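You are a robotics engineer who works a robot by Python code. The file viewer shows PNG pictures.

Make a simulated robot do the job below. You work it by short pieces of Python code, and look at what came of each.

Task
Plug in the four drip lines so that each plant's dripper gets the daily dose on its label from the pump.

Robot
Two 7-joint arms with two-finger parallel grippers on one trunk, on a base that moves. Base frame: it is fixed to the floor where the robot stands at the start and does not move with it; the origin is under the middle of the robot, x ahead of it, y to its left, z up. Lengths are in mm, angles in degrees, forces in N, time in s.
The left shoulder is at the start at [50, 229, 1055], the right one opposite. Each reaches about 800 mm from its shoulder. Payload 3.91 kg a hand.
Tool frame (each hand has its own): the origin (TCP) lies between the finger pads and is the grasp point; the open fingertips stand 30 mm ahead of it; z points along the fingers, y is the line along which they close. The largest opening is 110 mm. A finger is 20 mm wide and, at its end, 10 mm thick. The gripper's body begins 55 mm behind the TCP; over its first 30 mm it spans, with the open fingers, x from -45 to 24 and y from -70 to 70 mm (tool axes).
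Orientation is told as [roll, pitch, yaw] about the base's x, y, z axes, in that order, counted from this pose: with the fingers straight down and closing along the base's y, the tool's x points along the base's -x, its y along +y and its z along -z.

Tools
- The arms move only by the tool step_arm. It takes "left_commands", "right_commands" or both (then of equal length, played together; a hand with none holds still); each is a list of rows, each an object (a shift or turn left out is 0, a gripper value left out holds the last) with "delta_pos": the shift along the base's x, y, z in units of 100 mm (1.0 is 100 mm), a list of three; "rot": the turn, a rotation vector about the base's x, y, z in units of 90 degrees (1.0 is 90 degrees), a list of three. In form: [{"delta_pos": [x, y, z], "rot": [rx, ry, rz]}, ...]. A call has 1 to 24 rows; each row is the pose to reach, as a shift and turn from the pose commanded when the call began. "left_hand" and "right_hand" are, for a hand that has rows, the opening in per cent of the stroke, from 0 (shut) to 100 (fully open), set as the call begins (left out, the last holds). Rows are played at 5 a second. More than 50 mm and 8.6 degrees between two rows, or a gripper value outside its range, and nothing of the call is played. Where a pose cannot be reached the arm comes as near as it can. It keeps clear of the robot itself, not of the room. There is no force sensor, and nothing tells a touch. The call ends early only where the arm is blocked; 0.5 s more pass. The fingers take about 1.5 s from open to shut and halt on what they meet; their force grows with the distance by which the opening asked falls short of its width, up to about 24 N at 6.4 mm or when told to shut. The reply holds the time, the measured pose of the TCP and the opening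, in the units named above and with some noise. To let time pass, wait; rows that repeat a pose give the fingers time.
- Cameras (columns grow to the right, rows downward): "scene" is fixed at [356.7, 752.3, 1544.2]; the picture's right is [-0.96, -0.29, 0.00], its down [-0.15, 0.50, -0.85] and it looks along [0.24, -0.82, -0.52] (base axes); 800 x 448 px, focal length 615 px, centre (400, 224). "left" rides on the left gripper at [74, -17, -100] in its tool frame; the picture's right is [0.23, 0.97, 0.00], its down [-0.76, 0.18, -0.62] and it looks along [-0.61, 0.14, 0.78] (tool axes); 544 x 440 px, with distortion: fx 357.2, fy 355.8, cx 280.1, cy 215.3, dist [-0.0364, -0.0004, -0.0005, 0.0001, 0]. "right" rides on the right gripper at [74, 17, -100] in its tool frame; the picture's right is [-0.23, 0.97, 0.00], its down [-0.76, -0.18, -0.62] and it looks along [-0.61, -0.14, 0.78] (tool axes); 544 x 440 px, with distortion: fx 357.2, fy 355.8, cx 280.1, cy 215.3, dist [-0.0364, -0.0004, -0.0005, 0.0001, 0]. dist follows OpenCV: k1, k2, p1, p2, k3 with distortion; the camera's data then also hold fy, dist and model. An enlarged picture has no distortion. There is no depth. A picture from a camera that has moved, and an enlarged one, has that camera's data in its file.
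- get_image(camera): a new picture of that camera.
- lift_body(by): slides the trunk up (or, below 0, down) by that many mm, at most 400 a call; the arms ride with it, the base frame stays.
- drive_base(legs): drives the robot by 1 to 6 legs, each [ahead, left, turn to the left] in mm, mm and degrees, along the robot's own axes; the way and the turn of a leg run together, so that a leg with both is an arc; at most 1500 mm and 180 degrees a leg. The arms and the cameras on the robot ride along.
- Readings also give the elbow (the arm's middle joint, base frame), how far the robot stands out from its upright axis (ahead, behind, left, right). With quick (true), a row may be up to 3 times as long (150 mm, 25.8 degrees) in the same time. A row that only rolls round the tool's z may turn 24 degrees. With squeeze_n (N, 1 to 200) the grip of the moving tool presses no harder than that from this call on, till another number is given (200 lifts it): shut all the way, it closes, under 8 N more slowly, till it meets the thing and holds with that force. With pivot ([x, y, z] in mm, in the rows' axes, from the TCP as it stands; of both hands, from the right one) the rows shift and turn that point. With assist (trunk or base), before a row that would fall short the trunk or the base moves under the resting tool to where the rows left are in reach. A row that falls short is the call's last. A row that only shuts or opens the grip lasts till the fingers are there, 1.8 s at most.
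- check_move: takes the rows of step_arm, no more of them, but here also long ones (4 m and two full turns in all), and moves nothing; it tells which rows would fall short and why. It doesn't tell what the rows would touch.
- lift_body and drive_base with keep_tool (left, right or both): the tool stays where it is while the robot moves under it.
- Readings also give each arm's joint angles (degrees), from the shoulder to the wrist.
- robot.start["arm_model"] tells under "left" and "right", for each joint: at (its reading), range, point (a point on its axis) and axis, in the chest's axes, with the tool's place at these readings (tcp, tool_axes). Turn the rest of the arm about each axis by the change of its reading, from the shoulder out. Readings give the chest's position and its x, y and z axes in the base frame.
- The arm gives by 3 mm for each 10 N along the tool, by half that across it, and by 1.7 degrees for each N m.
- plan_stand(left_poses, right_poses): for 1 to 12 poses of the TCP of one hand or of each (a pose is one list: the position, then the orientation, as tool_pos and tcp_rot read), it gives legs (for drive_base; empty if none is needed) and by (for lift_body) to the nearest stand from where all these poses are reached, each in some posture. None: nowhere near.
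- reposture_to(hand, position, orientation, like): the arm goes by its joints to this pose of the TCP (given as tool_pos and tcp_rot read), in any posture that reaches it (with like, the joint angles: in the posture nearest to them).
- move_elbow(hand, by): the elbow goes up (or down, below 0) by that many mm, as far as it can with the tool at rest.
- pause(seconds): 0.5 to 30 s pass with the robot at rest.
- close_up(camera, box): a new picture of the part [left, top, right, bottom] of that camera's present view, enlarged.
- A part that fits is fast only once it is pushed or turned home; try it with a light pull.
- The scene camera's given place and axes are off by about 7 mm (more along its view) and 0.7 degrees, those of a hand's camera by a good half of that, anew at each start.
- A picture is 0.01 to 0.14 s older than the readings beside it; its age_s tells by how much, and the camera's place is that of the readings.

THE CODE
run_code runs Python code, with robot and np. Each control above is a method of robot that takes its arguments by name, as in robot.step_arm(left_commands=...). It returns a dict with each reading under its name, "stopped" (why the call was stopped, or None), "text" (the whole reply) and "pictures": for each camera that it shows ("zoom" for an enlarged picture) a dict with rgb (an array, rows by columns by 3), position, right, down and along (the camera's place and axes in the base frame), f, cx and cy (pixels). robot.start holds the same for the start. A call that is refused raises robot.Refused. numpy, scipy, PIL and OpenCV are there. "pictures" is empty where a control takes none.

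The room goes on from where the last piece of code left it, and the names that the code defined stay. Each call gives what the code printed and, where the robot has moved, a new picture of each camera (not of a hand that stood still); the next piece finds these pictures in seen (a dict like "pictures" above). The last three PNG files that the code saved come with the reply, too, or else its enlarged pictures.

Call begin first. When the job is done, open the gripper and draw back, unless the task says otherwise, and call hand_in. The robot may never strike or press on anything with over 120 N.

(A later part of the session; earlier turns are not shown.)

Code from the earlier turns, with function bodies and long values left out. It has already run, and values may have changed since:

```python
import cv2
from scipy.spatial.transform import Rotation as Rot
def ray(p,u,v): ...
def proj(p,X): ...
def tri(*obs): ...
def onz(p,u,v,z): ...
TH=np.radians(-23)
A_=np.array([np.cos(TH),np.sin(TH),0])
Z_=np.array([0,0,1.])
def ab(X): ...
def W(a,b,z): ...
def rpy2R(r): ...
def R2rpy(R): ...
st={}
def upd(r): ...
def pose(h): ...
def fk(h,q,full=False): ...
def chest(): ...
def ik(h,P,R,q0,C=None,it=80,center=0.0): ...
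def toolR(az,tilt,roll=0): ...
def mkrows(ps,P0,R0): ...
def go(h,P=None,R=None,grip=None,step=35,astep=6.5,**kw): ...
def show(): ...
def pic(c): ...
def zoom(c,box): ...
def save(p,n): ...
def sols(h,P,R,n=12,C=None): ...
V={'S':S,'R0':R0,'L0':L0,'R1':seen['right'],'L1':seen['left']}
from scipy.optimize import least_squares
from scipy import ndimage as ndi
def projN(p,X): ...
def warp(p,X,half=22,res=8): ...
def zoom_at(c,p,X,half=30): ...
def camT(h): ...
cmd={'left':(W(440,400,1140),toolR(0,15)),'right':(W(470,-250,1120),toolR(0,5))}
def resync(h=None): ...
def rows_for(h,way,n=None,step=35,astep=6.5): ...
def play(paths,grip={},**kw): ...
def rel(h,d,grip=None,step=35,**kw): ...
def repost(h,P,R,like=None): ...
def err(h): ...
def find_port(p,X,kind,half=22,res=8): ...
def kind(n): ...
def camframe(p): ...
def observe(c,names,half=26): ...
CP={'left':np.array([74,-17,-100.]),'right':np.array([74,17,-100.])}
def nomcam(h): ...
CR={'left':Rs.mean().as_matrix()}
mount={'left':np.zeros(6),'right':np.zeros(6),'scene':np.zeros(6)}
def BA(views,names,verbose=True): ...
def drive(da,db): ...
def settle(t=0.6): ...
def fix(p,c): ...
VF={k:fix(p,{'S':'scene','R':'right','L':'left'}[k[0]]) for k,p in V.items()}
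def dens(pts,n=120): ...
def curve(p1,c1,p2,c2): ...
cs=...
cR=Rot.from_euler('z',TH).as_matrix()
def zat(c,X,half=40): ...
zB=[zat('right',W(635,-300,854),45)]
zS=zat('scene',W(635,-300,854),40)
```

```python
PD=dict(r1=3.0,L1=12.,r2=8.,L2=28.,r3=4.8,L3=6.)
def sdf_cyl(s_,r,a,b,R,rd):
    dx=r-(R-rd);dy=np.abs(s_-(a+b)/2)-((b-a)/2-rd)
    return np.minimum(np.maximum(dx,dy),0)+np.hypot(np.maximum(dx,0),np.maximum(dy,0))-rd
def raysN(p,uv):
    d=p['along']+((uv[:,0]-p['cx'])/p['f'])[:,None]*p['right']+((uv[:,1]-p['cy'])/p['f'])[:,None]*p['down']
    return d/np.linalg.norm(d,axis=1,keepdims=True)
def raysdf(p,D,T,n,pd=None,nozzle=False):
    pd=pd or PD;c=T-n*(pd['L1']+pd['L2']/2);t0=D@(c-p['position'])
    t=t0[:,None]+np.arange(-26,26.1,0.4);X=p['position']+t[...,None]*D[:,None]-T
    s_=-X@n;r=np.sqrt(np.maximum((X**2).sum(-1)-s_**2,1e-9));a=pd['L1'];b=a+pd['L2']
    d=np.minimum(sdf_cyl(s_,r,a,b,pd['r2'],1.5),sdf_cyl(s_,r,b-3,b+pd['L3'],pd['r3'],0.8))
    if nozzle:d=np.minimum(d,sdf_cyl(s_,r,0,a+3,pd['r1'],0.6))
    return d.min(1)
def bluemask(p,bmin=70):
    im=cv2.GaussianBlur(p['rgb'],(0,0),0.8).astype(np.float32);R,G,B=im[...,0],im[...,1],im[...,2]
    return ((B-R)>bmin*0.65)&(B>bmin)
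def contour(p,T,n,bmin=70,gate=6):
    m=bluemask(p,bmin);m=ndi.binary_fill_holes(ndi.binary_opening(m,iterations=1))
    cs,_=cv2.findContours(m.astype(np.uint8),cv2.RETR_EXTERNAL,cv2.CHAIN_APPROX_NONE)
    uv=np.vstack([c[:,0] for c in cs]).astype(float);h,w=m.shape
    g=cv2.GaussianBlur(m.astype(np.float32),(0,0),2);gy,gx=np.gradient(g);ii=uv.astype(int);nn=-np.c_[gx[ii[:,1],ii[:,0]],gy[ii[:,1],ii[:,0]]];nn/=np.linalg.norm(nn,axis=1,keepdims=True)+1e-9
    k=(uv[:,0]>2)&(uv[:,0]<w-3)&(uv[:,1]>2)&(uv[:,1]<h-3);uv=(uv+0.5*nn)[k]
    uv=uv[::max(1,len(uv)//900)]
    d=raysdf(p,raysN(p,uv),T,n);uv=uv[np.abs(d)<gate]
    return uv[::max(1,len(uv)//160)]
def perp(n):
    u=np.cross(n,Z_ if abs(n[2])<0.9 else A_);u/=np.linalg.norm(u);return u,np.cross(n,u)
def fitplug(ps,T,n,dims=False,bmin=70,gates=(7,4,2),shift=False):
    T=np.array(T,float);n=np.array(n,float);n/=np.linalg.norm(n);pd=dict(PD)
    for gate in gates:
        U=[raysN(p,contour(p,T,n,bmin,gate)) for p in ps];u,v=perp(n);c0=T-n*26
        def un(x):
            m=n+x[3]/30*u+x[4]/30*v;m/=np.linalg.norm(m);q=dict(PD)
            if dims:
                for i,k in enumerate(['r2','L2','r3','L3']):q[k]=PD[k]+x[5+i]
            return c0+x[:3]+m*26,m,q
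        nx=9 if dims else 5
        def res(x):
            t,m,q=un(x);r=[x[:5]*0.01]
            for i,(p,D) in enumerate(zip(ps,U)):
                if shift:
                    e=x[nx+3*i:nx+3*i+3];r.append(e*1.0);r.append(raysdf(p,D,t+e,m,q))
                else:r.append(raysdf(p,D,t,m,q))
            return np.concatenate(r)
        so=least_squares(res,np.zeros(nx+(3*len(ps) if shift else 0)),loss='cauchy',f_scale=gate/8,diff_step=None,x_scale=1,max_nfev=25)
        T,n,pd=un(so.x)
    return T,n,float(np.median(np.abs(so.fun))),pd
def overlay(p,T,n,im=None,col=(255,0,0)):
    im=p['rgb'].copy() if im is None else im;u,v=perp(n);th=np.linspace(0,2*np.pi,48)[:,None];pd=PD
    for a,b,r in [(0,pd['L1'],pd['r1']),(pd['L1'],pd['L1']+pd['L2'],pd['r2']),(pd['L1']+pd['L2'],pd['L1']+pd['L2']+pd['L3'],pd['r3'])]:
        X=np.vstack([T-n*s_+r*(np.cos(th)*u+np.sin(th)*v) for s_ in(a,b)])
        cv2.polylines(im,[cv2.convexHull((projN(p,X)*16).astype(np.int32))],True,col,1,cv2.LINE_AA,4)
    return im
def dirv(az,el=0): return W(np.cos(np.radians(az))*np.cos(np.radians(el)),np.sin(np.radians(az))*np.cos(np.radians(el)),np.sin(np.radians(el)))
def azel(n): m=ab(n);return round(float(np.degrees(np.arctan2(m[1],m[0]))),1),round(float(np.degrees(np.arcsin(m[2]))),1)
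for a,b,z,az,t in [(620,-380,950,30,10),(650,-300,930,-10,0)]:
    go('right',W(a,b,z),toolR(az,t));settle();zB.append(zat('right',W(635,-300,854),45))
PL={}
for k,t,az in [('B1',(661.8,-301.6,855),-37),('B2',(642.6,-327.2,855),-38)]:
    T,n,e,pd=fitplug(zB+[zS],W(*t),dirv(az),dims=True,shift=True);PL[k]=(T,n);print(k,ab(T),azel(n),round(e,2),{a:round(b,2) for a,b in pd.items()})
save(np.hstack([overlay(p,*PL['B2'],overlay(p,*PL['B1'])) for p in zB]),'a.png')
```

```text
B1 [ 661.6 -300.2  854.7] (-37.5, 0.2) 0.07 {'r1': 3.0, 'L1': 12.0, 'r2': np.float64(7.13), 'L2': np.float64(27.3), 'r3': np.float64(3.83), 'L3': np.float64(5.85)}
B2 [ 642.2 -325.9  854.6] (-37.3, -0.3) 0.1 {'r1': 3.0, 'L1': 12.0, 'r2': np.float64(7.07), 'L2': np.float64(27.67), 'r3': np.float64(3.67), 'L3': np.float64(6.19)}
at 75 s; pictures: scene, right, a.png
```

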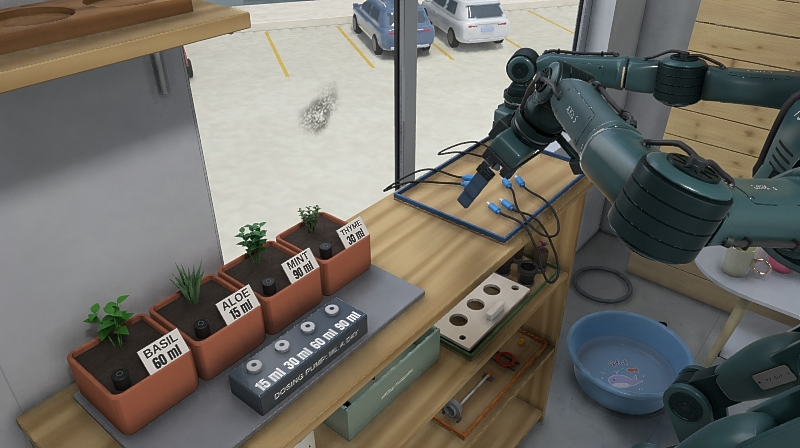

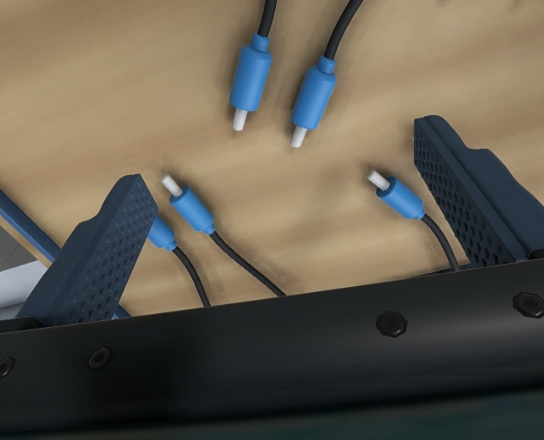

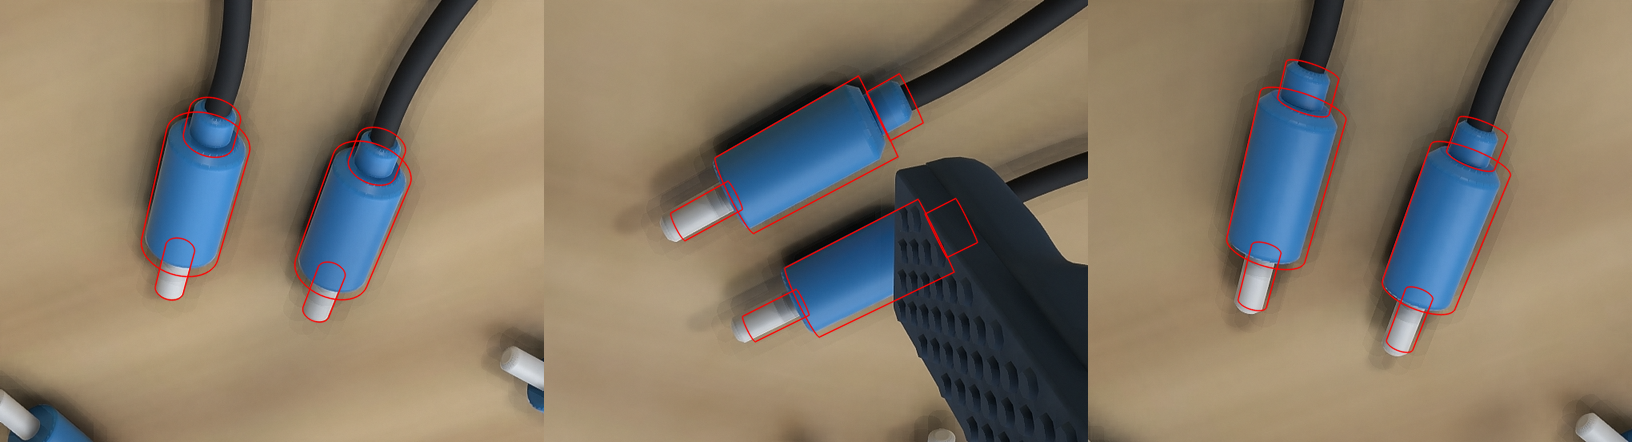

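```python
PD.update(r1=2.8,L1=13.5,r2=7.15,L2=27.5,r3=3.8,L3=6.0)
for k in('B1','B2'):
    T,n,e,_=fitplug(zB+[zS],PL[k][0]+PL[k][1]*1.5,PL[k][1],shift=True);PL[k]=(T,n);print(k,ab(T),azel(n),e)
SG={'left':1,'right':-1}
def grasp_pose(h,T,n,t=45,sg=30.0,hh=7.0):
    R=toolR(azel(n)[0],t,180*SG[h]);c=T-n*sg-Z_*hh
    return c-R@np.array([-10,0,30.]),R
def sim(h,path,q=None):
    q=np.array(st[h+'_joint angles'],float) if q is None else q;worst=(99,None);E=0
    for P,R in path:
        q,e,ea,m=ik(h,P,R,q,center=0.05,it=20);E=max(E,e)
        if m<worst[0]:worst=(round(m),q.round())
    return 'err',round(E,1),'worst',worst,'end',q.round()
P,R=grasp_pose('right',*PL['B2'])
way=[(W(570,-320,1010),toolR(-20,45,0)),(W(570,-320,1010),toolR(-25,45,-90)),(W(570,-300,980),toolR(-37,45,-180)),(P+Z_*30,R)]
path=rows_for('right',way);print(len(path),sim('right',path))
play({'right':path},{'right':20});settle();show();print(err('right'))
z=zat('right',PL['B2'][0]-PL['B2'][1]*25,40);T,n,e,_=fitplug([z],*PL['B2']);print(ab(T),azel(n),e,ab(z['Pt']-cmd['right'][0]))
save(overlay(z,T,n),'a.png')
```

```text
B1 [ 663.1 -301.4  854.3] (-37.4, -0.1) 0.07100890099747748
B2 [ 643.5 -327.1  854.6] (-37.4, -0.1) 0.09919977250974377
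38 ('err', np.float64(0.0), 'worst', (25, array([ 100.,   12., -110.,   87.,   59.,  -90.,  -65.])), 'end', array([  88.,    8., -109.,   72.,   50.,  -84.,  -69.]))
short: ['right'] clock: 80.0
left_tool_pos: [462.7, -109.8, 1080.5]
left_tcp_rot: [-0.1, -29.9, -23.4]
left_gripper_width: 109.9
left_joint angles: [132.1, 65.4, -120.9, 119.0, 84.7, -70.1, 52.8]
left_elbow: [261.3, 205.9, 1239.2]
right_tool_pos: [394.1, -518.2, 1007.8]
right_tcp_rot: [-42.6, 10.8, 52.7]
right_gripper_width: 22.1
right_joint angles: [113.1, 17.5, -120.7, 96.8, 65.8, -75.8, 4.6]
right_elbow: [99.5, -605.8, 1261.9]
right joints allow a turn about the tool's z of: [250.0, -180.0]
trunk travel left (down, up): [-372.0, 131.0]
robot x, y, heading: [-80.7, -193.5, -23.0]
stands out: [604.0, 295.0, 573.0, 373.0]
chest position: [-83.3, -194.1, 1153.1]
chest axes: [[0.9216, -0.388, 0.0], [0.388, 0.9216, 0.0001], [-0.0001, 0.0, 1.0]]
left ab [ 468.8   79.7 1080.5] rpy [-0.1, -29.9, -23.4] w 109.9 q [132.1, 65.4, -120.9, 119.0, 84.7, -70.1, 52.8] elbow [ 160.1  291.6 1239.2]
right ab [ 565.3 -322.6 1008. ] rpy [-42.6, 10.7, 52.6] w 22.1 q [113.1, 17.5, -120.7, 96.7, 65.8, -75.8, 4.7] elbow [ 328.3 -518.8 1261.9]
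chest [  -0.8 -211.2 1153.1] base [-80.7, -193.5, -23.0] t 80.6
(array([0. , 0.4, 0.2]), array([ 0.1, -0.1, -0.1]))
[ 645.9 -327.6  853.8] (-38.9, 3.2) 0.13683846818753176 [0.4 0.8 0.1]
at 81 s; pictures: scene, right, a.png
```

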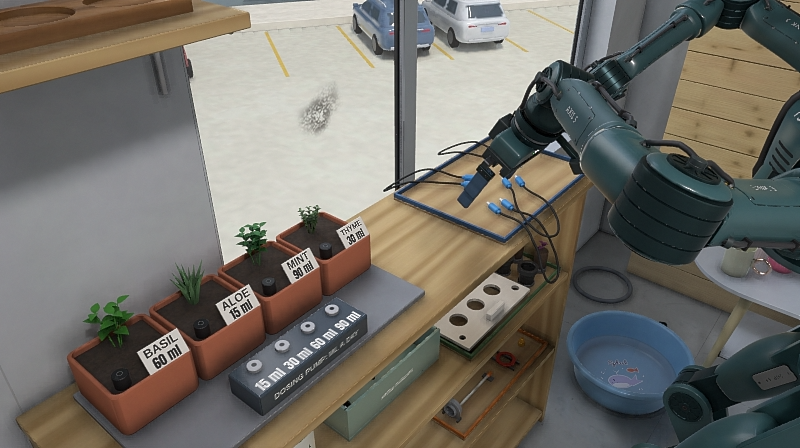

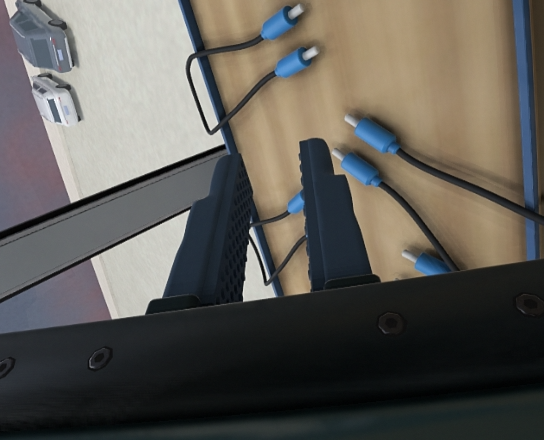

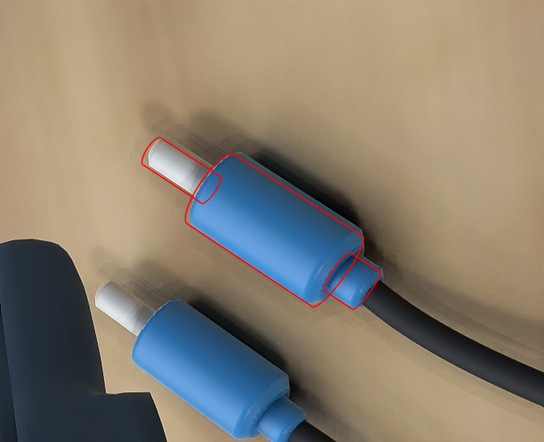

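```python
Pm,Rm=pose('right')
for i in range(20,26):print(i,ab(path[i][0]),ab(Pm-path[i][0]),np.degrees(Rot.from_matrix(Rm@path[i][1].T).as_rotvec()))
print(ab(zB[-1]['Pt']), np.degrees(Rot.from_matrix(zB[-1]['Rt']@toolR(-10,0).T).as_rotvec()))
print(ab(zB[-2]['Pt']), np.degrees(Rot.from_matrix(zB[-2]['Rt']@toolR(30,10).T).as_rotvec()))
```

```text
20 [ 570. -320. 1010.] [-4.7 -2.6 -2. ] [-9.4 12.2 14.6]
21 [ 570. -320. 1010.] [-4.7 -2.6 -2. ] [-6.2  9.  10.3]
22 [ 570.  -318.5 1007.7] [-4.7 -4.1  0.3] [-3.4  5.2  6.3]
23 [ 570.  -316.9 1005.4] [-4.7 -5.6  2.6] [-0.5  1.3  2.2]
24 [ 570.  -315.4 1003.1] [-4.7 -7.2  4.9] [ 2.3 -2.5 -1.9]
25 [ 570.  -313.8 1000.8] [-4.7 -8.7  7.2] [ 5.2 -6.4 -6. ]
[ 646.5 -306.1  932.4] [-0.2 -0.5  2.7]
[ 620.8 -379.5  951.6] [-0.   0.3  0. ]
at 81 s; pictures: none, as the robot has not moved
```

```python
def play(paths,grip={},tol=6,**kw):
    n=max(len(p) for p in paths.values())
    paths={h:p+[p[-1]]*(n-len(p)) for h,p in paths.items()}
    for i in range(0,n,24):
        a={}
        for h,p in paths.items():
            a[h+'_commands']=mkrows(p[i:i+24],*cmd[h])
            if h in grip:a[h+'_hand']=grip[h]
        r=upd(robot.step_arm(**a,**kw));st['last']=r['text']
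        for h,p in paths.items():cmd[h]=p[min(i+24,n)-1]
        msg=[l for l in r['text'].split('\n') if any(w in l for w in('reach','short','block','back'))]
        bad=[h for h in paths if np.linalg.norm(pose(h)[0]-cmd[h][0])>tol or np.degrees(Rot.from_matrix(pose(h)[1]@cmd[h][1].T).magnitude())>2]
        if r.get('stopped') or bad or msg:
            print('short:',bad,msg,[err(h) for h in paths])
            if r.get('stopped') or msg:
                settle()
                for h in paths:resync(h)
            return False
    return True
resync('right')
P,R=grasp_pose('right',*PL['B2'])
way=[(W(570,-300,980),toolR(-37,45,-180)),(P+Z_*30,R)]
play({'right':rows_for('right',way)},{'right':20});settle();show();print(err('right'))
z=zat('right',PL['B2'][0]-PL['B2'][1]*25,40);T,n,e,_=fitplug([z],*PL['B2']);print(ab(T),azel(n),e,ab(z['Pt']-cmd['right'][0]))
save(overlay(z,*PL['B2'],overlay(z,T,n),(0,255,0)),'a.png')
```

```text
left ab [ 468.8   79.7 1080.4] rpy [-0.1, -29.9, -23.4] w 109.9 q [132.4, 65.3, -120.7, 118.8, 85.2, -70.4, 52.6] elbow [ 164.7  292.6 1238.9]
right ab [ 610.9 -299.8  907.6] rpy [-0.1, 45.2, 119.7] w 22.1 q [98.8, 3.1, -125.8, 72.5, 64.7, -74.5, -62.8] elbow [ 356.8 -440.7 1184.2]
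chest [   0.2 -211.3 1148.7] base [-80.7, -193.5, -23.0] t 84.5
(array([2.5, 0.4, 1.7]), array([-0.1, -0.2,  0.2]))
[ 632.5 -325.4  904.1] (-38.6, 8.9) 0.356277998705829 [2.1 0.6 2.1]
at 84 s; pictures: scene, right, a.png
```

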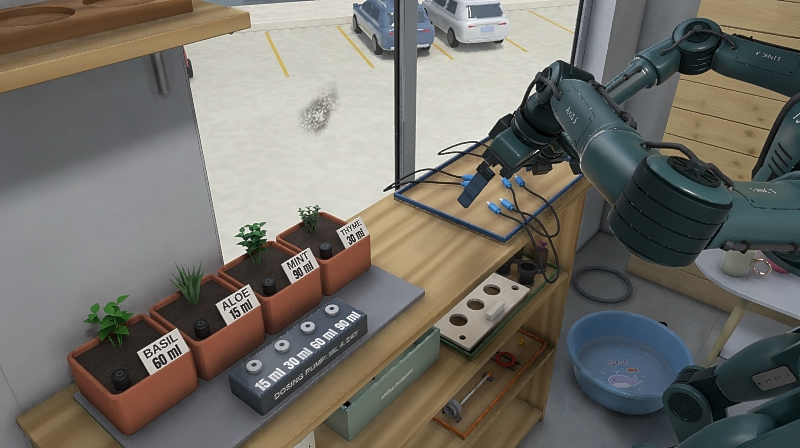

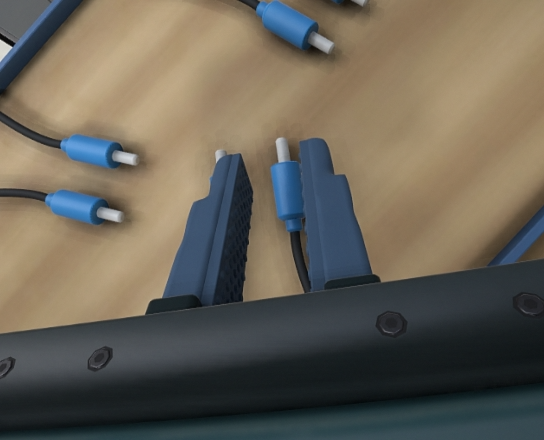

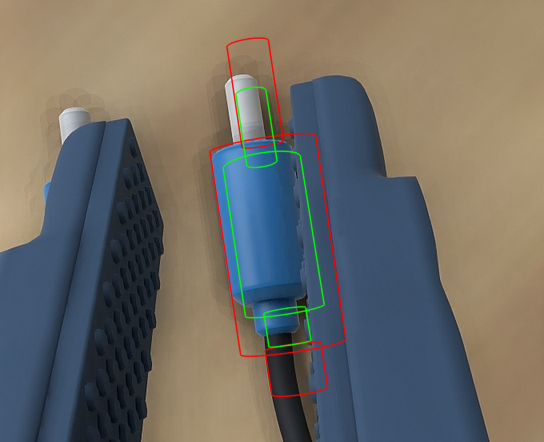

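```python
im=z['rgb']
print(im[220,[215,220,225,230,240,260,280,292,300,310,330,380,140,100]].T)
print(zB[1]['rgb'][[95,100,105,110,115,120,140,160,175,180,185,190],250].T)
def drawfing(z,w,im=None):
    im=z['rgb'].copy() if im is None else im
    for sg in(1,-1):
        for pts in ([(10,sg*w/2,-20),(10,sg*w/2,30),(-10,sg*w/2,30),(-10,sg*w/2,-20)],[(10,sg*w/2,30),(10,sg*(w/2+10),30),(10,sg*(w/2+10),15)]):
            cv2.polylines(im,[(projN(z,np.array(pts)@z['Rt'].T+z['Pt'])*16).astype(np.int32)],False,(255,255,0),1,cv2.LINE_AA,4)
    return im
save(cv2.resize(drawfing(z,22.1),None,fx=2,fy=2,interpolation=cv2.INTER_CUBIC),'a.png')
```

```text
[[119 110  54  59  93  61  35  38  70  63  61  60  17  62]
 [103 140 123 123 140 111  82  73  89  84  82  82  23  84]
 [ 81 175 188 185 192 164 126 108 114 111 108 109  30 109]]
[[ 40  29  15   3  41  37  36  36  61  76  85  87]
 [ 38  29  17   6  62  63  78  94 120 132 140 142]
 [ 33  28  16   7  73  79 115 147 174 186 193 197]]
at 84 s; pictures: a.png
```

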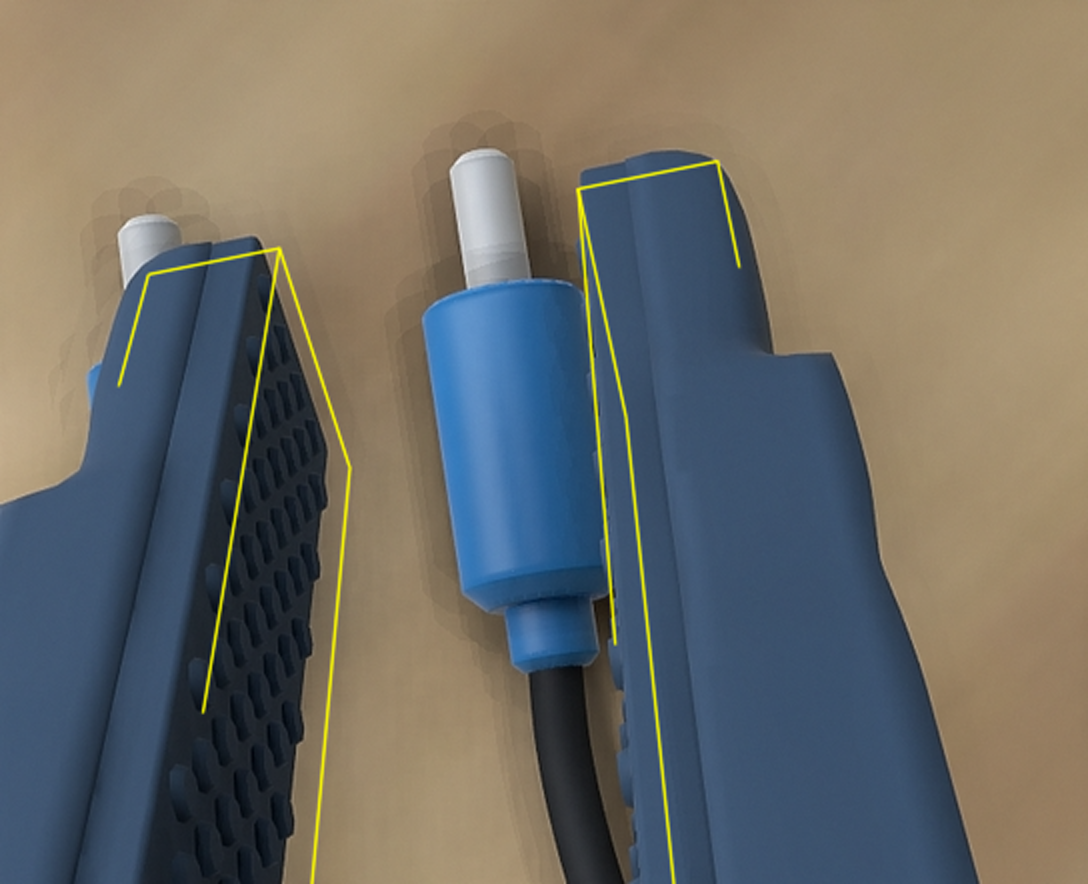

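```python
mount['right'][:3]+=CR['right']@np.array([0.5,0.7,0])
def fingmask(p,Pt,Rt,w,grow=2.0):
    m=np.zeros(p['rgb'].shape[:2],np.uint8)
    for sg in(1,-1):
        for z0,z1,t0,t1,x0 in[(12,30,11,11,10),(-55,16,22,15,13)]:
            X=np.array([(sx*(x0+grow),sg*y,zz) for sx in(1,-1) for zz,tt in((z0,t0),(z1+grow,t1)) for y in(w/2-grow,w/2+tt+grow)])@Rt.T+Pt
            if ((X-p['position'])@p['along']).min()<5:continue
            cv2.fillConvexPoly(m,cv2.convexHull(np.clip(projN(p,X),-5000,5000).astype(np.int32)),1)
    return m>0
def zat(c,X,half=40):
    p=fix(pic(c),c);z=fix(zoom_at(c,p,X,half),c)
    if c!='scene':
        P,R=pose(c);Rt=camframe(z)@Rot.from_rotvec(-np.radians(mount[c][3:])).as_matrix()@CR[c].T
        Rt=Rot.from_matrix([Rt,R]).mean().as_matrix()
        Pt=(P+z['position']-Rt@(CP[c]+mount[c][:3]))/2
        z['position']=Pt+Rt@(CP[c]+mount[c][:3]);z['right'],z['down'],z['along']=(Rt@CR[c]@Rot.from_rotvec(np.radians(mount[c][3:])).as_matrix()).T
        z['Pt']=Pt;z['Rt']=Rt
    fm=np.zeros(z['rgb'].shape[:2],bool)
    for h in('left','right'):
        Pt,Rt=(z['Pt'],z['Rt']) if h==c else pose(h)
        fm|=fingmask(z,Pt,Rt,st[h+'_gripper_width'],2 if h==c else 4)
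    z['fm']=fm;z['c']=c;return z
def bluemask(p,bmin=70):
    im=cv2.GaussianBlur(p['rgb'],(0,0),0.8).astype(np.float32);d=im[...,2]-im[...,0]
    hi=d>bmin
    if 'fm' not in p:return d>45
    lo=hi|((d>24)&~p['fm'])
    px=p['f']/np.linalg.norm(p.get('X',p['position']+p['along']*(900 if p['c']=='scene' else 150))-p['position'])
    return lo&(ndi.distance_transform_edt(~ndi.binary_opening(hi,iterations=2))<2.0*px)
def sdf_cyl(s_,r,a,b,R,ca,cb):
    d=np.maximum(r-R,np.maximum(a-s_,s_-b))
    return np.maximum(d,np.maximum(((r-R)+(a-s_)+ca)*0.7071,((r-R)+(s_-b)+cb)*0.7071))
def raysdf(p,D,T,n,pd=None,nozzle=False):
    pd=pd or PD;c=T-n*(pd['L1']+pd['L2']/2);t0=D@(c-p['position'])
    def f(t):
        X=p['position']+t[...,None]*D[:,None]-T
        s_=-X@n;r=np.sqrt(np.maximum((X**2).sum(-1)-s_**2,1e-9));a=pd['L1'];b=a+pd['L2']
        d=np.minimum(sdf_cyl(s_,r,a,b,pd['r2'],0.6,2.2),sdf_cyl(s_,r,b-3,b+pd['L3'],pd['r3'],0,0.7))
        if nozzle:d=np.minimum(d,sdf_cyl(s_,r,0,a+3,pd['r1'],0.8,0))
        return d
    t=t0[:,None]+np.arange(-28,28.1,1.0);d=f(t);t=t[np.arange(len(t)),d.argmin(1)][:,None]+np.arange(-1,1.01,0.05)
    return f(t).min(1)
def fitplug(ps,T,n,dims=False,bmin=70,gates=(5,3,1.5),shift=False,zfix=None,nw=0.01):
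    T=np.array(T,float);n=np.array(n,float);n/=np.linalg.norm(n);pd=dict(PD);n0=n.copy()
    for p in ps:p['X']=T
    E=np.zeros((len(ps),3))
    for gate in gates:
        U=[raysN(p,contour(p,T+E[i],n,bmin,gate)) for i,p in enumerate(ps)];u,v=perp(n);c0=T-n*26
        def un(x):
            m=n+x[3]/30*u+x[4]/30*v;m/=np.linalg.norm(m);q=dict(PD)
            if dims:
                for i,k in enumerate(['r2','L2','r3','L3']):q[k]=PD[k]+x[5+i]
            return c0+x[:3]+m*26,m,q
        nx=9 if dims else 5
        def res(x):
            t,m,q=un(x);r=[x[:3]*0.01,(m-n0)*30*nw]
            if zfix is not None:r.append(np.tile([(t-m*26)[2]-zfix,m[2]*30],20)*0.3)
            for i,(p,D) in enumerate(zip(ps,U)):
                e=0
                if shift: e=x[nx+3*i:nx+3*i+3];r.append(e*0.15)
                r.append(raysdf(p,D,t+e,m,q))
            return np.concatenate(r)
        x0=np.r_[np.zeros(nx),E.ravel() if shift else []]
        def jac(x):
            f0=res(x);return np.array([(res(x+0.05*d)-f0)/0.05 for d in np.eye(len(x))]).T
        so=least_squares(res,x0,jac=jac,loss='cauchy',f_scale=gate/7,max_nfev=20)
        T,n,pd=un(so.x)
        if shift:E=so.x[nx:].reshape(-1,3)
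    for i,p in enumerate(ps):p['E']=E[i]
    return T,n,round(float(np.median(np.abs(so.fun))),2),pd
def overlay(p,T,n,im=None,col=(255,0,0)):
    im=p['rgb'].copy() if im is None else im;u,v=perp(n);th=np.linspace(0,2*np.pi,48)[:,None];pd=PD;a=pd['L1'];b=a+pd['L2'];c=b+pd['L3'];r1,r2,r3=pd['r1'],pd['r2'],pd['r3']
    for prof in [[(0,r1-.8),(.8,r1),(a,r1)],[(a,r2-.6),(a+.6,r2),(b-2.2,r2),(b,r2-2.2)],[(b,r3),(c-.7,r3),(c,r3-.7)]]:
        X=np.vstack([T-n*s_+r*(np.cos(th)*u+np.sin(th)*v) for s_,r in prof])
        cv2.polylines(im,[cv2.convexHull((projN(p,X)*16).astype(np.int32))],True,col,1,cv2.LINE_AA,4)
    return im
for p in zB:p['fm']=fingmask(p,p['Pt'],p['Rt'],110)
z=zat('right',PL['B2'][0]-PL['B2'][1]*25,40)
T,n,e,pd=fitplug(zB+[z],*PL['B2'],dims=True,shift=True);print(ab(T),azel(n),e,{a:round(float(b),2) for a,b in pd.items()},[ab(p['E']) for p in zB+[z]])
PD.update(pd)
save(np.hstack([overlay(p,T+p['E'],n) for p in [zB[1],zB[2],z]]),'a.png')
T2,n2,e,_=fitplug([z],T,n,zfix=854.5);print(ab(T2),azel(n2),e)
```

```text
[ 634.8 -329.1  886.9] (-37.4, -0.2) 0.05 {'r1': 2.8, 'L1': 13.5, 'r2': 5.94, 'L2': 26.93, 'r3': 2.67, 'L3': 5.46} [array([-22.6,  18. ,   5.2]), array([  1. ,  -5.6, -16.8]), array([-2.9,  9.6,  0.6]), array([  9. ,   3.5, -21.8])]
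[ 646.4 -327.2  854.7] (-39.6, 0.1) 0.18
at 84 s; pictures: a.png
```

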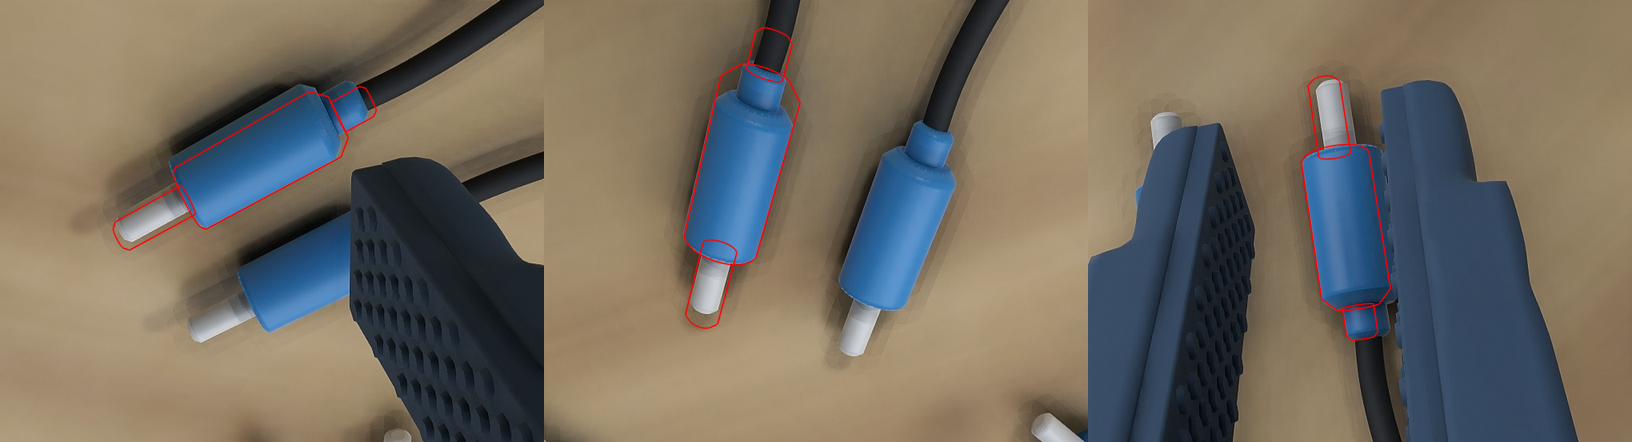

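```python
PD.update(r1=2.7,L1=13.0,r2=7.3,L2=27.7,r3=3.8,L3=6.0)
def contour(p,T,n,bmin=70,gate=6):
    im=cv2.GaussianBlur(p['rgb'],(0,0),0.8).astype(np.float32);d=im[...,2]-im[...,0]
    fm=p.get('fm',np.zeros(d.shape,bool));px=p['f']/np.linalg.norm(T-p['position'])
    hi=ndi.binary_opening(d>bmin,iterations=2)
    thr=np.clip(0.5*(ndi.maximum_filter(d,7)+ndi.minimum_filter(d,7)),16,50)
    m=(hi|((d>thr)&~fm))&(ndi.distance_transform_edt(~hi)<4.5*px)
    m=ndi.binary_fill_holes(ndi.binary_opening(ndi.binary_closing(m,iterations=2),iterations=1))
    cs,_=cv2.findContours(m.astype(np.uint8),cv2.RETR_EXTERNAL,cv2.CHAIN_APPROX_NONE)
    uv=np.vstack([c[:,0] for c in cs]).astype(float);h,w=m.shape
    g=cv2.GaussianBlur(m.astype(np.float32),(0,0),2);gy,gx=np.gradient(g);ii=uv.astype(int);nn=-np.c_[gx[ii[:,1],ii[:,0]],gy[ii[:,1],ii[:,0]]];nn/=np.linalg.norm(nn,axis=1,keepdims=True)+1e-9
    o=uv+3*nn;do=ndi.map_coordinates(d,[o[:,1],o[:,0]],order=1,mode='nearest');di=ndi.map_coordinates(d,[uv[:,1]-2*nn[:,1],uv[:,0]-2*nn[:,0]],order=1,mode='nearest')
    k=(uv[:,0]>4)&(uv[:,0]<w-5)&(uv[:,1]>4)&(uv[:,1]<h-5)&(do<np.maximum(di-45,12))&(do<42);uv=(uv+0.5*nn)[k]
    uv=uv[::max(1,len(uv)//900)]
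    uv=uv[np.abs(raysdf(p,raysN(p,uv),T,n))<gate]
    return uv[::max(1,len(uv)//200)]
def fitplug(ps,T,n,dims=False,bmin=70,gates=(5,3,1.5,1),shift=0,zfix=None,nsd=15,tsd=15):
    T=np.array(T,float);n=np.array(n,float);n/=np.linalg.norm(n);u,v=perp(n);c0=T-n*26;n0=n.copy();N=len(ps)
    sh=[0 if not shift else (shift*(2 if p['c']=='scene' else 1)) for p in ps]
    sd=np.r_[[tsd]*3,[nsd/2]*2,[1.0 if dims else 1e-4]*4,np.repeat([max(x,1e-4) for x in sh],3)];x=np.zeros(len(sd))
    def un(x):
        m=n0+x[3]/30*u+x[4]/30*v;m/=np.linalg.norm(m);q=dict(PD)
        for i,k in enumerate(['r2','L2','r3','L3']):q[k]=PD[k]+x[5+i]
        return c0+x[:3]+m*26,m,q
    def res(x):
        t,m,q=un(x);return np.concatenate([raysdf(p,D,t+x[9+3*i:12+3*i],m,q) for i,(p,D) in enumerate(zip(ps,U))])
    act=np.where(sd>1e-3)[0]
    for gate in gates:
        T,n,_=un(x)
        for i,p in enumerate(ps):p['uv']=contour(p,T+x[9+3*i:12+3*i],n,bmin,gate)
        U=[raysN(p,p['uv']) for p in ps]
        for it in range(4):
            f=res(x);J=np.zeros((len(f),len(x)))
            for j in act:
                e=np.zeros(len(x));e[j]=0.05;J[:,j]=(res(x+e)-f)/0.05
            w=1/(1+(f/(gate/6))**2)/0.5**2
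            H=J.T@(J*w[:,None])+np.diag(1/sd**2);g=J.T@(w*f)+x/sd**2
            if zfix is not None:
                H[2,2]+=25;g[2]+=25*(c0[2]+x[2]-zfix);a=np.zeros(len(x));a[3]=u[2];a[4]=v[2];H+=10*np.outer(a,a);g+=10*a*(n0[2]*30+a@x)
            x-=np.linalg.solve(H,g)
    T,n,pd=un(x)
    for i,p in enumerate(ps):p['E']=x[9+3*i:12+3*i]
    return T,n,round(float(np.median(np.abs(f))),2),pd
def ov(p,T,n):
    im=overlay(p,T+p.get('E',0),n)
    for a in p.get('uv',[]):im[int(round(a[1])),int(round(a[0]))]=(255,255,0)
    return im
T,n,e,pd=fitplug(zB+[z],*PL['B2'],dims=True,shift=0.7);print(ab(T),azel(n),e,{a:round(float(b),2) for a,b in pd.items()},[ab(p['E']) for p in zB+[z]])
PD0=dict(PD);PD.update(pd)
save(np.hstack([ov(p,T,n) for p in [zB[1],zB[2],z]]),'a.png')
T2,n2,e,_=fitplug([z],T,n,zfix=854.5);print(ab(T2),azel(n2),e)
T2,n2,e,_=fitplug([z],T,n);print(ab(T2),azel(n2),e)
```

```text
[ 644.2 -326.9  853. ] (-37.4, 0.2) 0.05 {'r1': 2.7, 'L1': 13.0, 'r2': 7.4, 'L2': 28.46, 'r3': 3.92, 'L3': 5.6} [array([-0.3,  0.1, -0.4]), array([-0.1,  0.2,  0.1]), array([-1.2, -0.4, -0. ]), array([1.6, 0. , 0.3])]
[ 645.4 -326.9  854.5] (-37.5, 0.1) 0.05
[ 645.9 -326.8  852.6] (-37.4, -0.6) 0.05
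at 84 s; pictures: a.png
```

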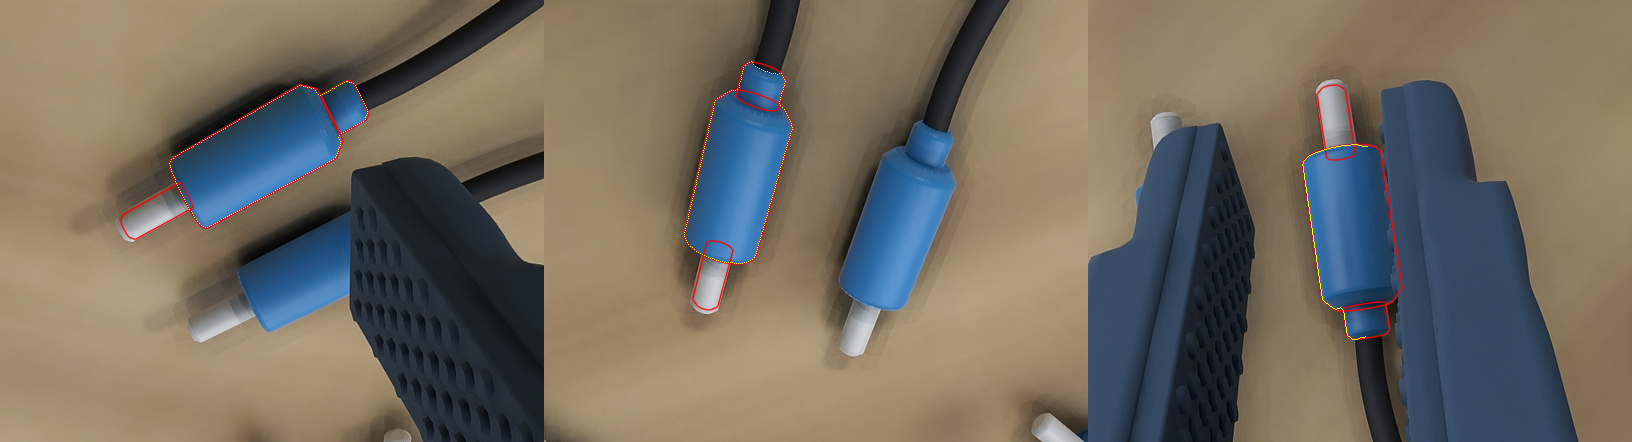

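```python
PD.update(L1=13.9,r1=2.8)
def approach(h,T,n,up,t=45,sg=31.5,hh=7.0,zfix=None,step=12):
    z=zat(h,T-n*25,36);T,n,e,_=fitplug([z],T,n,zfix=zfix,nsd=8);z['im']=ov(z,T,n)
    P,R=grasp_pose(h,T,n,t,sg,hh);d=P+Z_*up-z['Pt']
    print('plug',ab(T),azel(n),e,len(z['uv']),'move',ab(d))
    if e>0.15 or np.linalg.norm(d[:2])>12: print('NOT MOVING');return T,n,z
    go(h,cmd[h][0]+d,R@z['Rt'].T@cmd[h][1],step=step);settle();return T,n,z
T,n,z1=approach('right',T2+n2*0.9,n2,8)
T,n,z2=approach('right',T,n,0,step=4)
z3=zat('right',T-n*25,36);T,n,e,_=fitplug([z3],T,n);print(ab(T),azel(n),e,'in tool',z3['Rt'].T@(T-n*31.5-z3['Pt']),err('right'))
save(np.hstack([z1['im'],z2['im'],drawfing(z3,22.1,ov(z3,T,n))]),'a.png')
```

```text
plug [ 646.5 -327.4  852.8] (-37.4, -0.3) 0.04 305 move [ -0.2   0.  -25.8]
plug [ 646.3 -326.8  854.5] (-37.7, 1.5) 0.05 348 move [ 0.   0.3 -5.3]
[ 645.5 -328.   854.9] (-38.1, 2.2) 0.05 in tool [-5.3  0.  25.1] (array([ 1.3,  1.3, -0.1]), array([-0.3, -0.1,  0.2]))
at 88 s; pictures: scene, right, a.png
```

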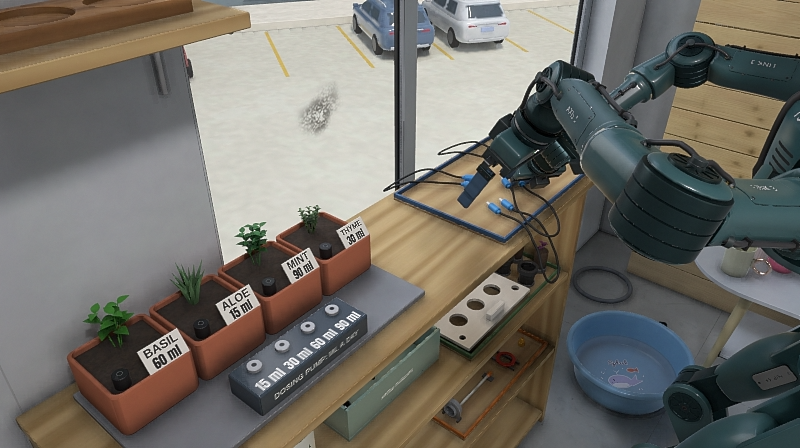

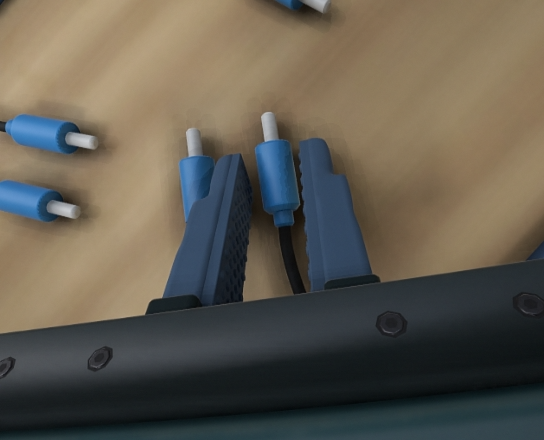

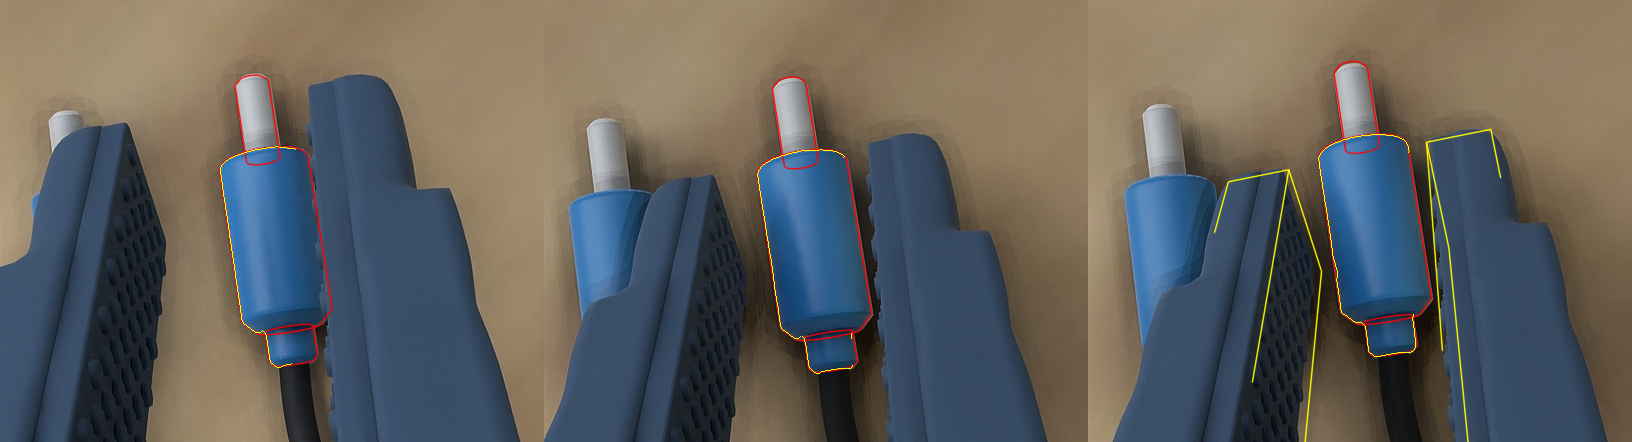

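```python
def intool(z,T,n): 
    m=z['Rt'].T@n;return 'c',z['Rt'].T@(T-n*31.5-z['Pt']),'tip',z['Rt'].T@(T-z['Pt']),'ang xz',round(float(np.degrees(np.arctan2(m[0],m[2]))),1),'y',round(float(np.degrees(np.arcsin(m[1]))),1)
rel('right',[0,0,-1.5]);settle()
z3=zat('right',T-n*25,36);T,n,e,_=fitplug([z3],T,n,nsd=2);print(intool(z3,T,n),e,err('right'))
def grip(h,pct,n=1,**kw): return upd(robot.step_arm(**{h+'_commands':[{}]*n,h+'_hand':pct},**kw))
grip('right',0,3);settle();print(st['right_gripper_width'])
z4=zat('right',T-n*25,36);T,n,e,_=fitplug([z4],T,n,nsd=4);print(intool(z4,T,n),e);i4=ov(z4,T,n)
rel('right',[0,0,25],step=6);settle();T=T+Z_*25
z5=zat('right',T-n*25,36);T,n,e,_=fitplug([z5],T,n,nsd=4);print(intool(z5,T,n),e,st['right_gripper_width'])
save(np.hstack([i4,ov(z5,T,n)]),'a.png')
save(zat('scene',T-n*25,40),'b.png')
```

```text
('c', array([-5.2,  0. , 25.2]), 'tip', array([17.8,  0.4, 46.7]), 'ang xz', 47.1, 'y', 0.6) 0.05 (array([2.3, 1.4, 0.8]), array([-0.3, -0.2,  0.2]))
13.7
('c', array([-5.2, -0.3, 25.7]), 'tip', array([17.4, -0.5, 47.8]), 'ang xz', 45.7, 'y', -0.2) 0.04
('c', array([-5.1, -0.4, 25.7]), 'tip', array([16.8, -0.6, 48.2]), 'ang xz', 44.2, 'y', -0.4) 0.04 13.7
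at 93 s; pictures: scene, right, a.png, b.png
```

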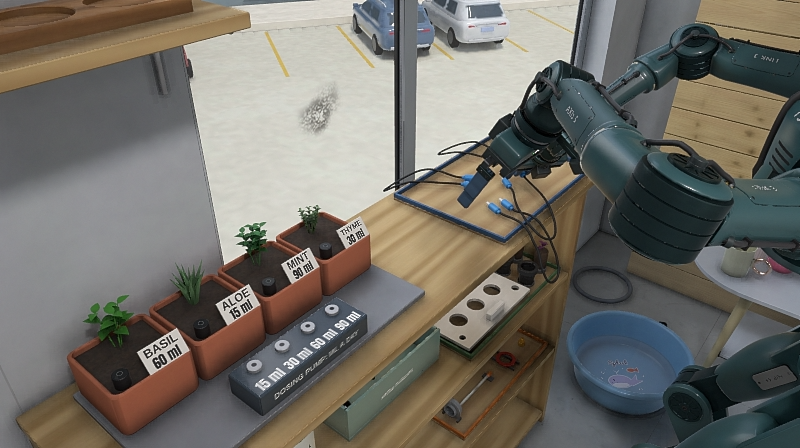

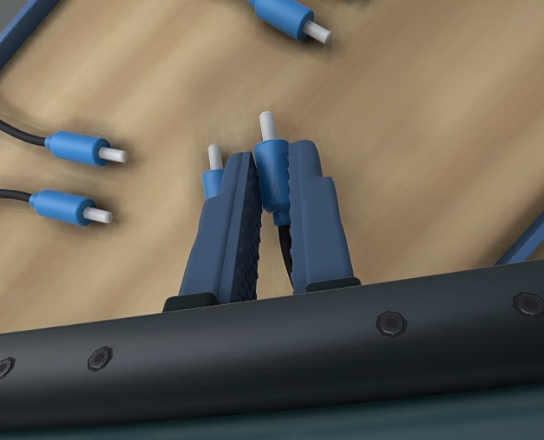

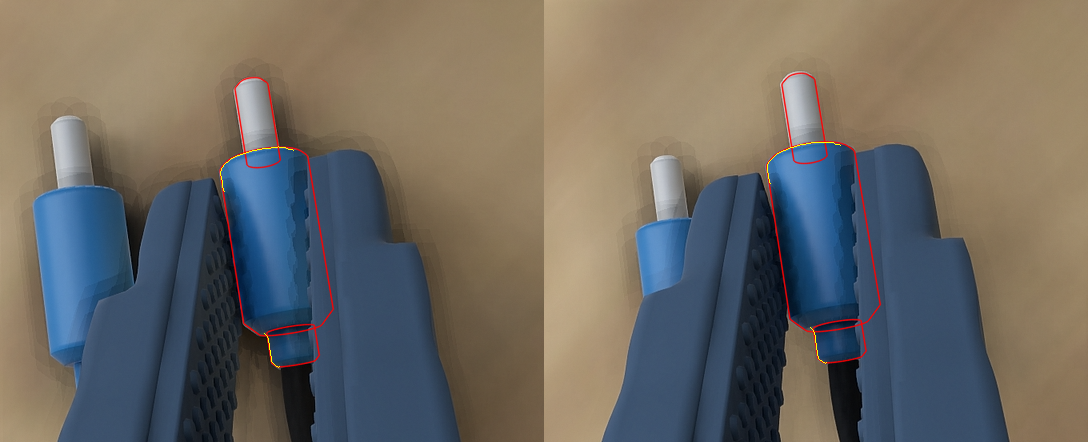

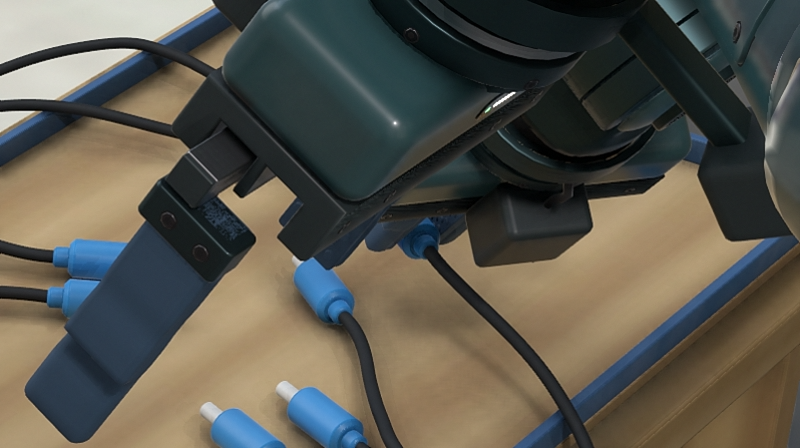

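```python
HOLD={'right':(z5['Rt'].T@(T-z5['Pt']),z5['Rt'].T@n)}
go('right',W(590,-425,940),toolR(-10,45,-180),step=15,astep=4);settle()
way=[(W(520,-20,1060),toolR(-15,45,0)),(W(540,-60,1040),toolR(-25,45,90)),(W(560,-150,1010),toolR(-37,45,180))]
path=rows_for('left',way);print(sim('left',path))
play({'left':path},{'left':20});settle();show();print(err('left'),err('right'))
```

```text
('err', np.float64(0.0), 'worst', (24, array([ 124.,   64., -114.,  120.,   80.,  -67.,   54.])), 'end', array([  93.,   38.,  -95.,  102.,   65.,  -48., -142.]))
left ab [ 559.3 -150.3 1008.9] rpy [0.0, 44.9, 120.0] w 22.4 q [115.9, 30.3, -125.5, 102.1, 72.2, -28.0, -129.5] elbow [ 300.5  162.1 1261.8]
right ab [ 592.4 -425.3  937.9] rpy [-0.3, 45.2, 146.8] w 13.7 q [104.5, 38.3, -124.5, 100.9, 45.1, -55.9, -84.4] elbow [ 296.6 -618.9 1205.1]
chest [  -0.8 -209.9 1152.1] base [-80.7, -193.5, -23.0] t 105.3
(array([-0.7, -0.3, -1.1]), array([ 0.1,  0. , -0. ])) (array([ 2.4, -0.3, -2.1]), array([ 0.1, -0.3,  0. ]))
at 105 s; pictures: scene, right, left
```

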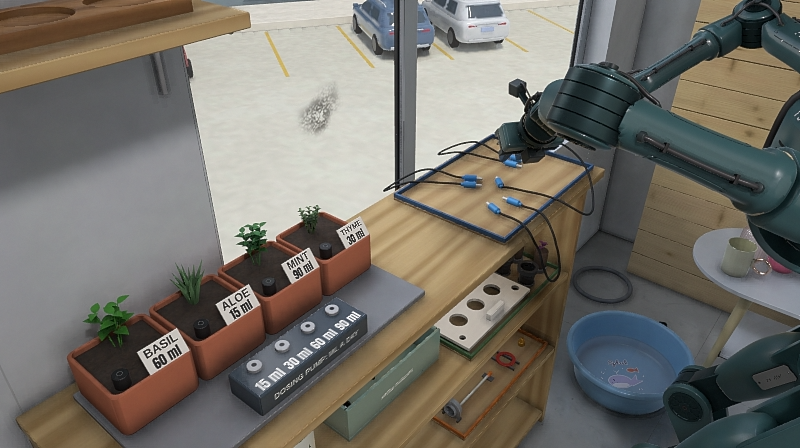

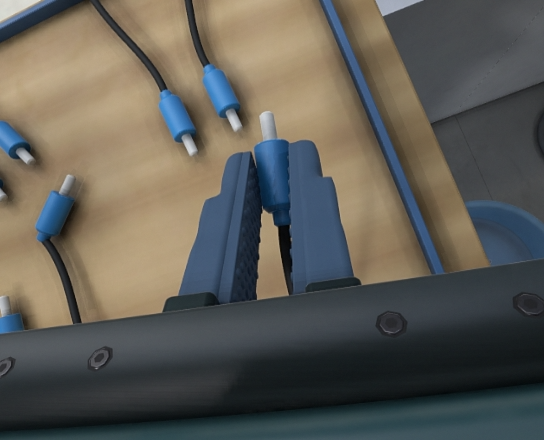

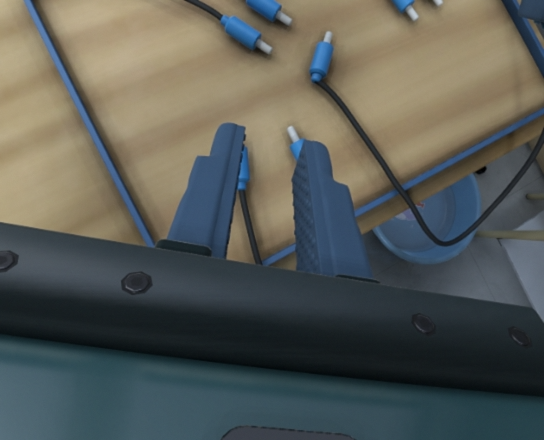

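```python
def guess(p,tip,rear,z=853.3):
    a,b=onz(p,*tip,z),onz(p,*rear,z);n=(a-b)/np.linalg.norm(a-b);return (a+b)/2+n*23.5,n
T,n=guess(fix(seen['left'],'left'),(329,32),(315,81));print(ab(T),azel(n))
zs=[zat(c,T-n*25,36) for c in('left','right','scene')]
T,n,e,_=fitplug(zs,T,n,shift=0.7);print(ab(T),azel(n),e,[ab(p['E']) for p in zs])
save(np.hstack([ov(p,T,n)[:440] for p in zs]),'a.png')
P,R=grasp_pose('left',T,n);print(ab(P),sim('left',rows_for('left',[(P+Z_*30,R)])))
```

```text
[ 675.1 -294.1  853.3] (-43.4, 0.0)
[ 675.9 -293.8  853.7] (-43.7, -0.2) 0.05 [array([-1.3, -0.2, -0.4]), array([1.5, 0.5, 0.4]), array([-1. , -1.1,  0.1])]
[ 644.  -263.3  875.1] ('err', np.float64(0.0), 'worst', (10, array([  86.,    8., -107.,   61.,   82.,  -29., -162.])), 'end', array([  86.,    8., -107.,   61.,   82.,  -29., -162.]))
at 105 s; pictures: a.png
```

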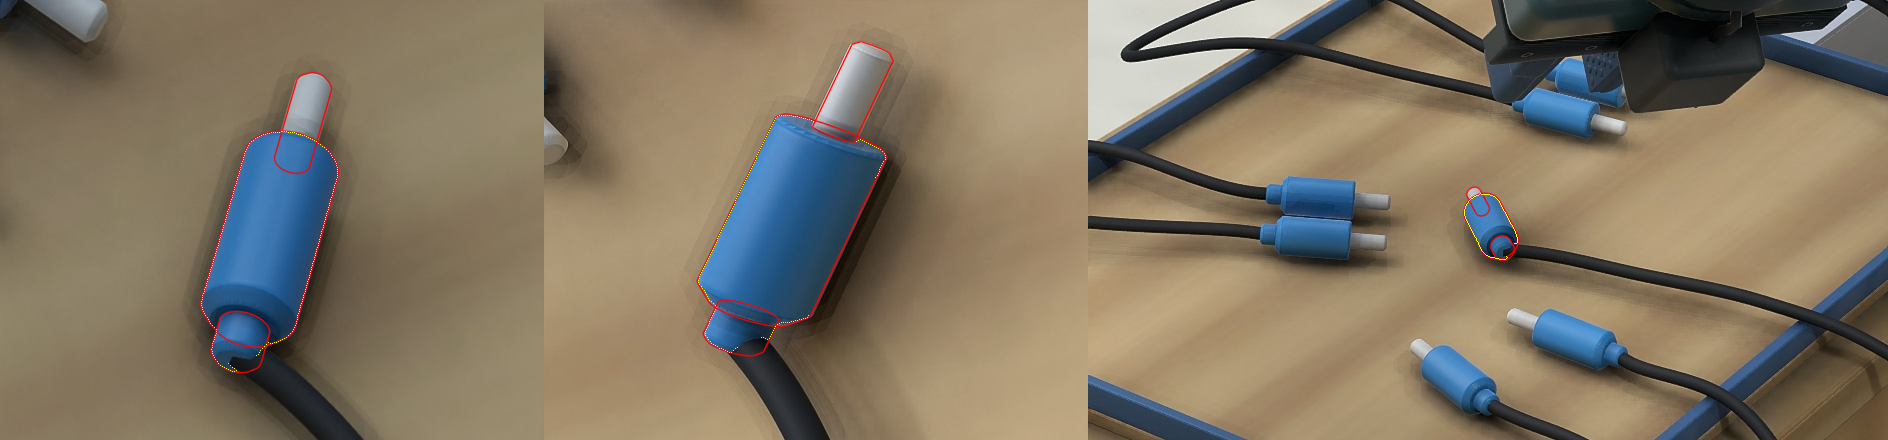

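```python
go('left',P+Z_*35,R,step=25);settle();print(err('left'),st['left_joint angles'])
z=zat('left',T-n*25,36);save(cv2.resize(drawfing(z,st['left_gripper_width'],overlay(z,T,n)),None,fx=2,fy=2,interpolation=cv2.INTER_CUBIC),'a.png')
```

```text
(array([-0.2,  0. , -0.4]), array([ 0. , -0. ,  0.4])) [92.9, 6.2, -119.0, 62.1, 92.2, -22.4, -160.5]
at 108 s; pictures: scene, left, a.png
```

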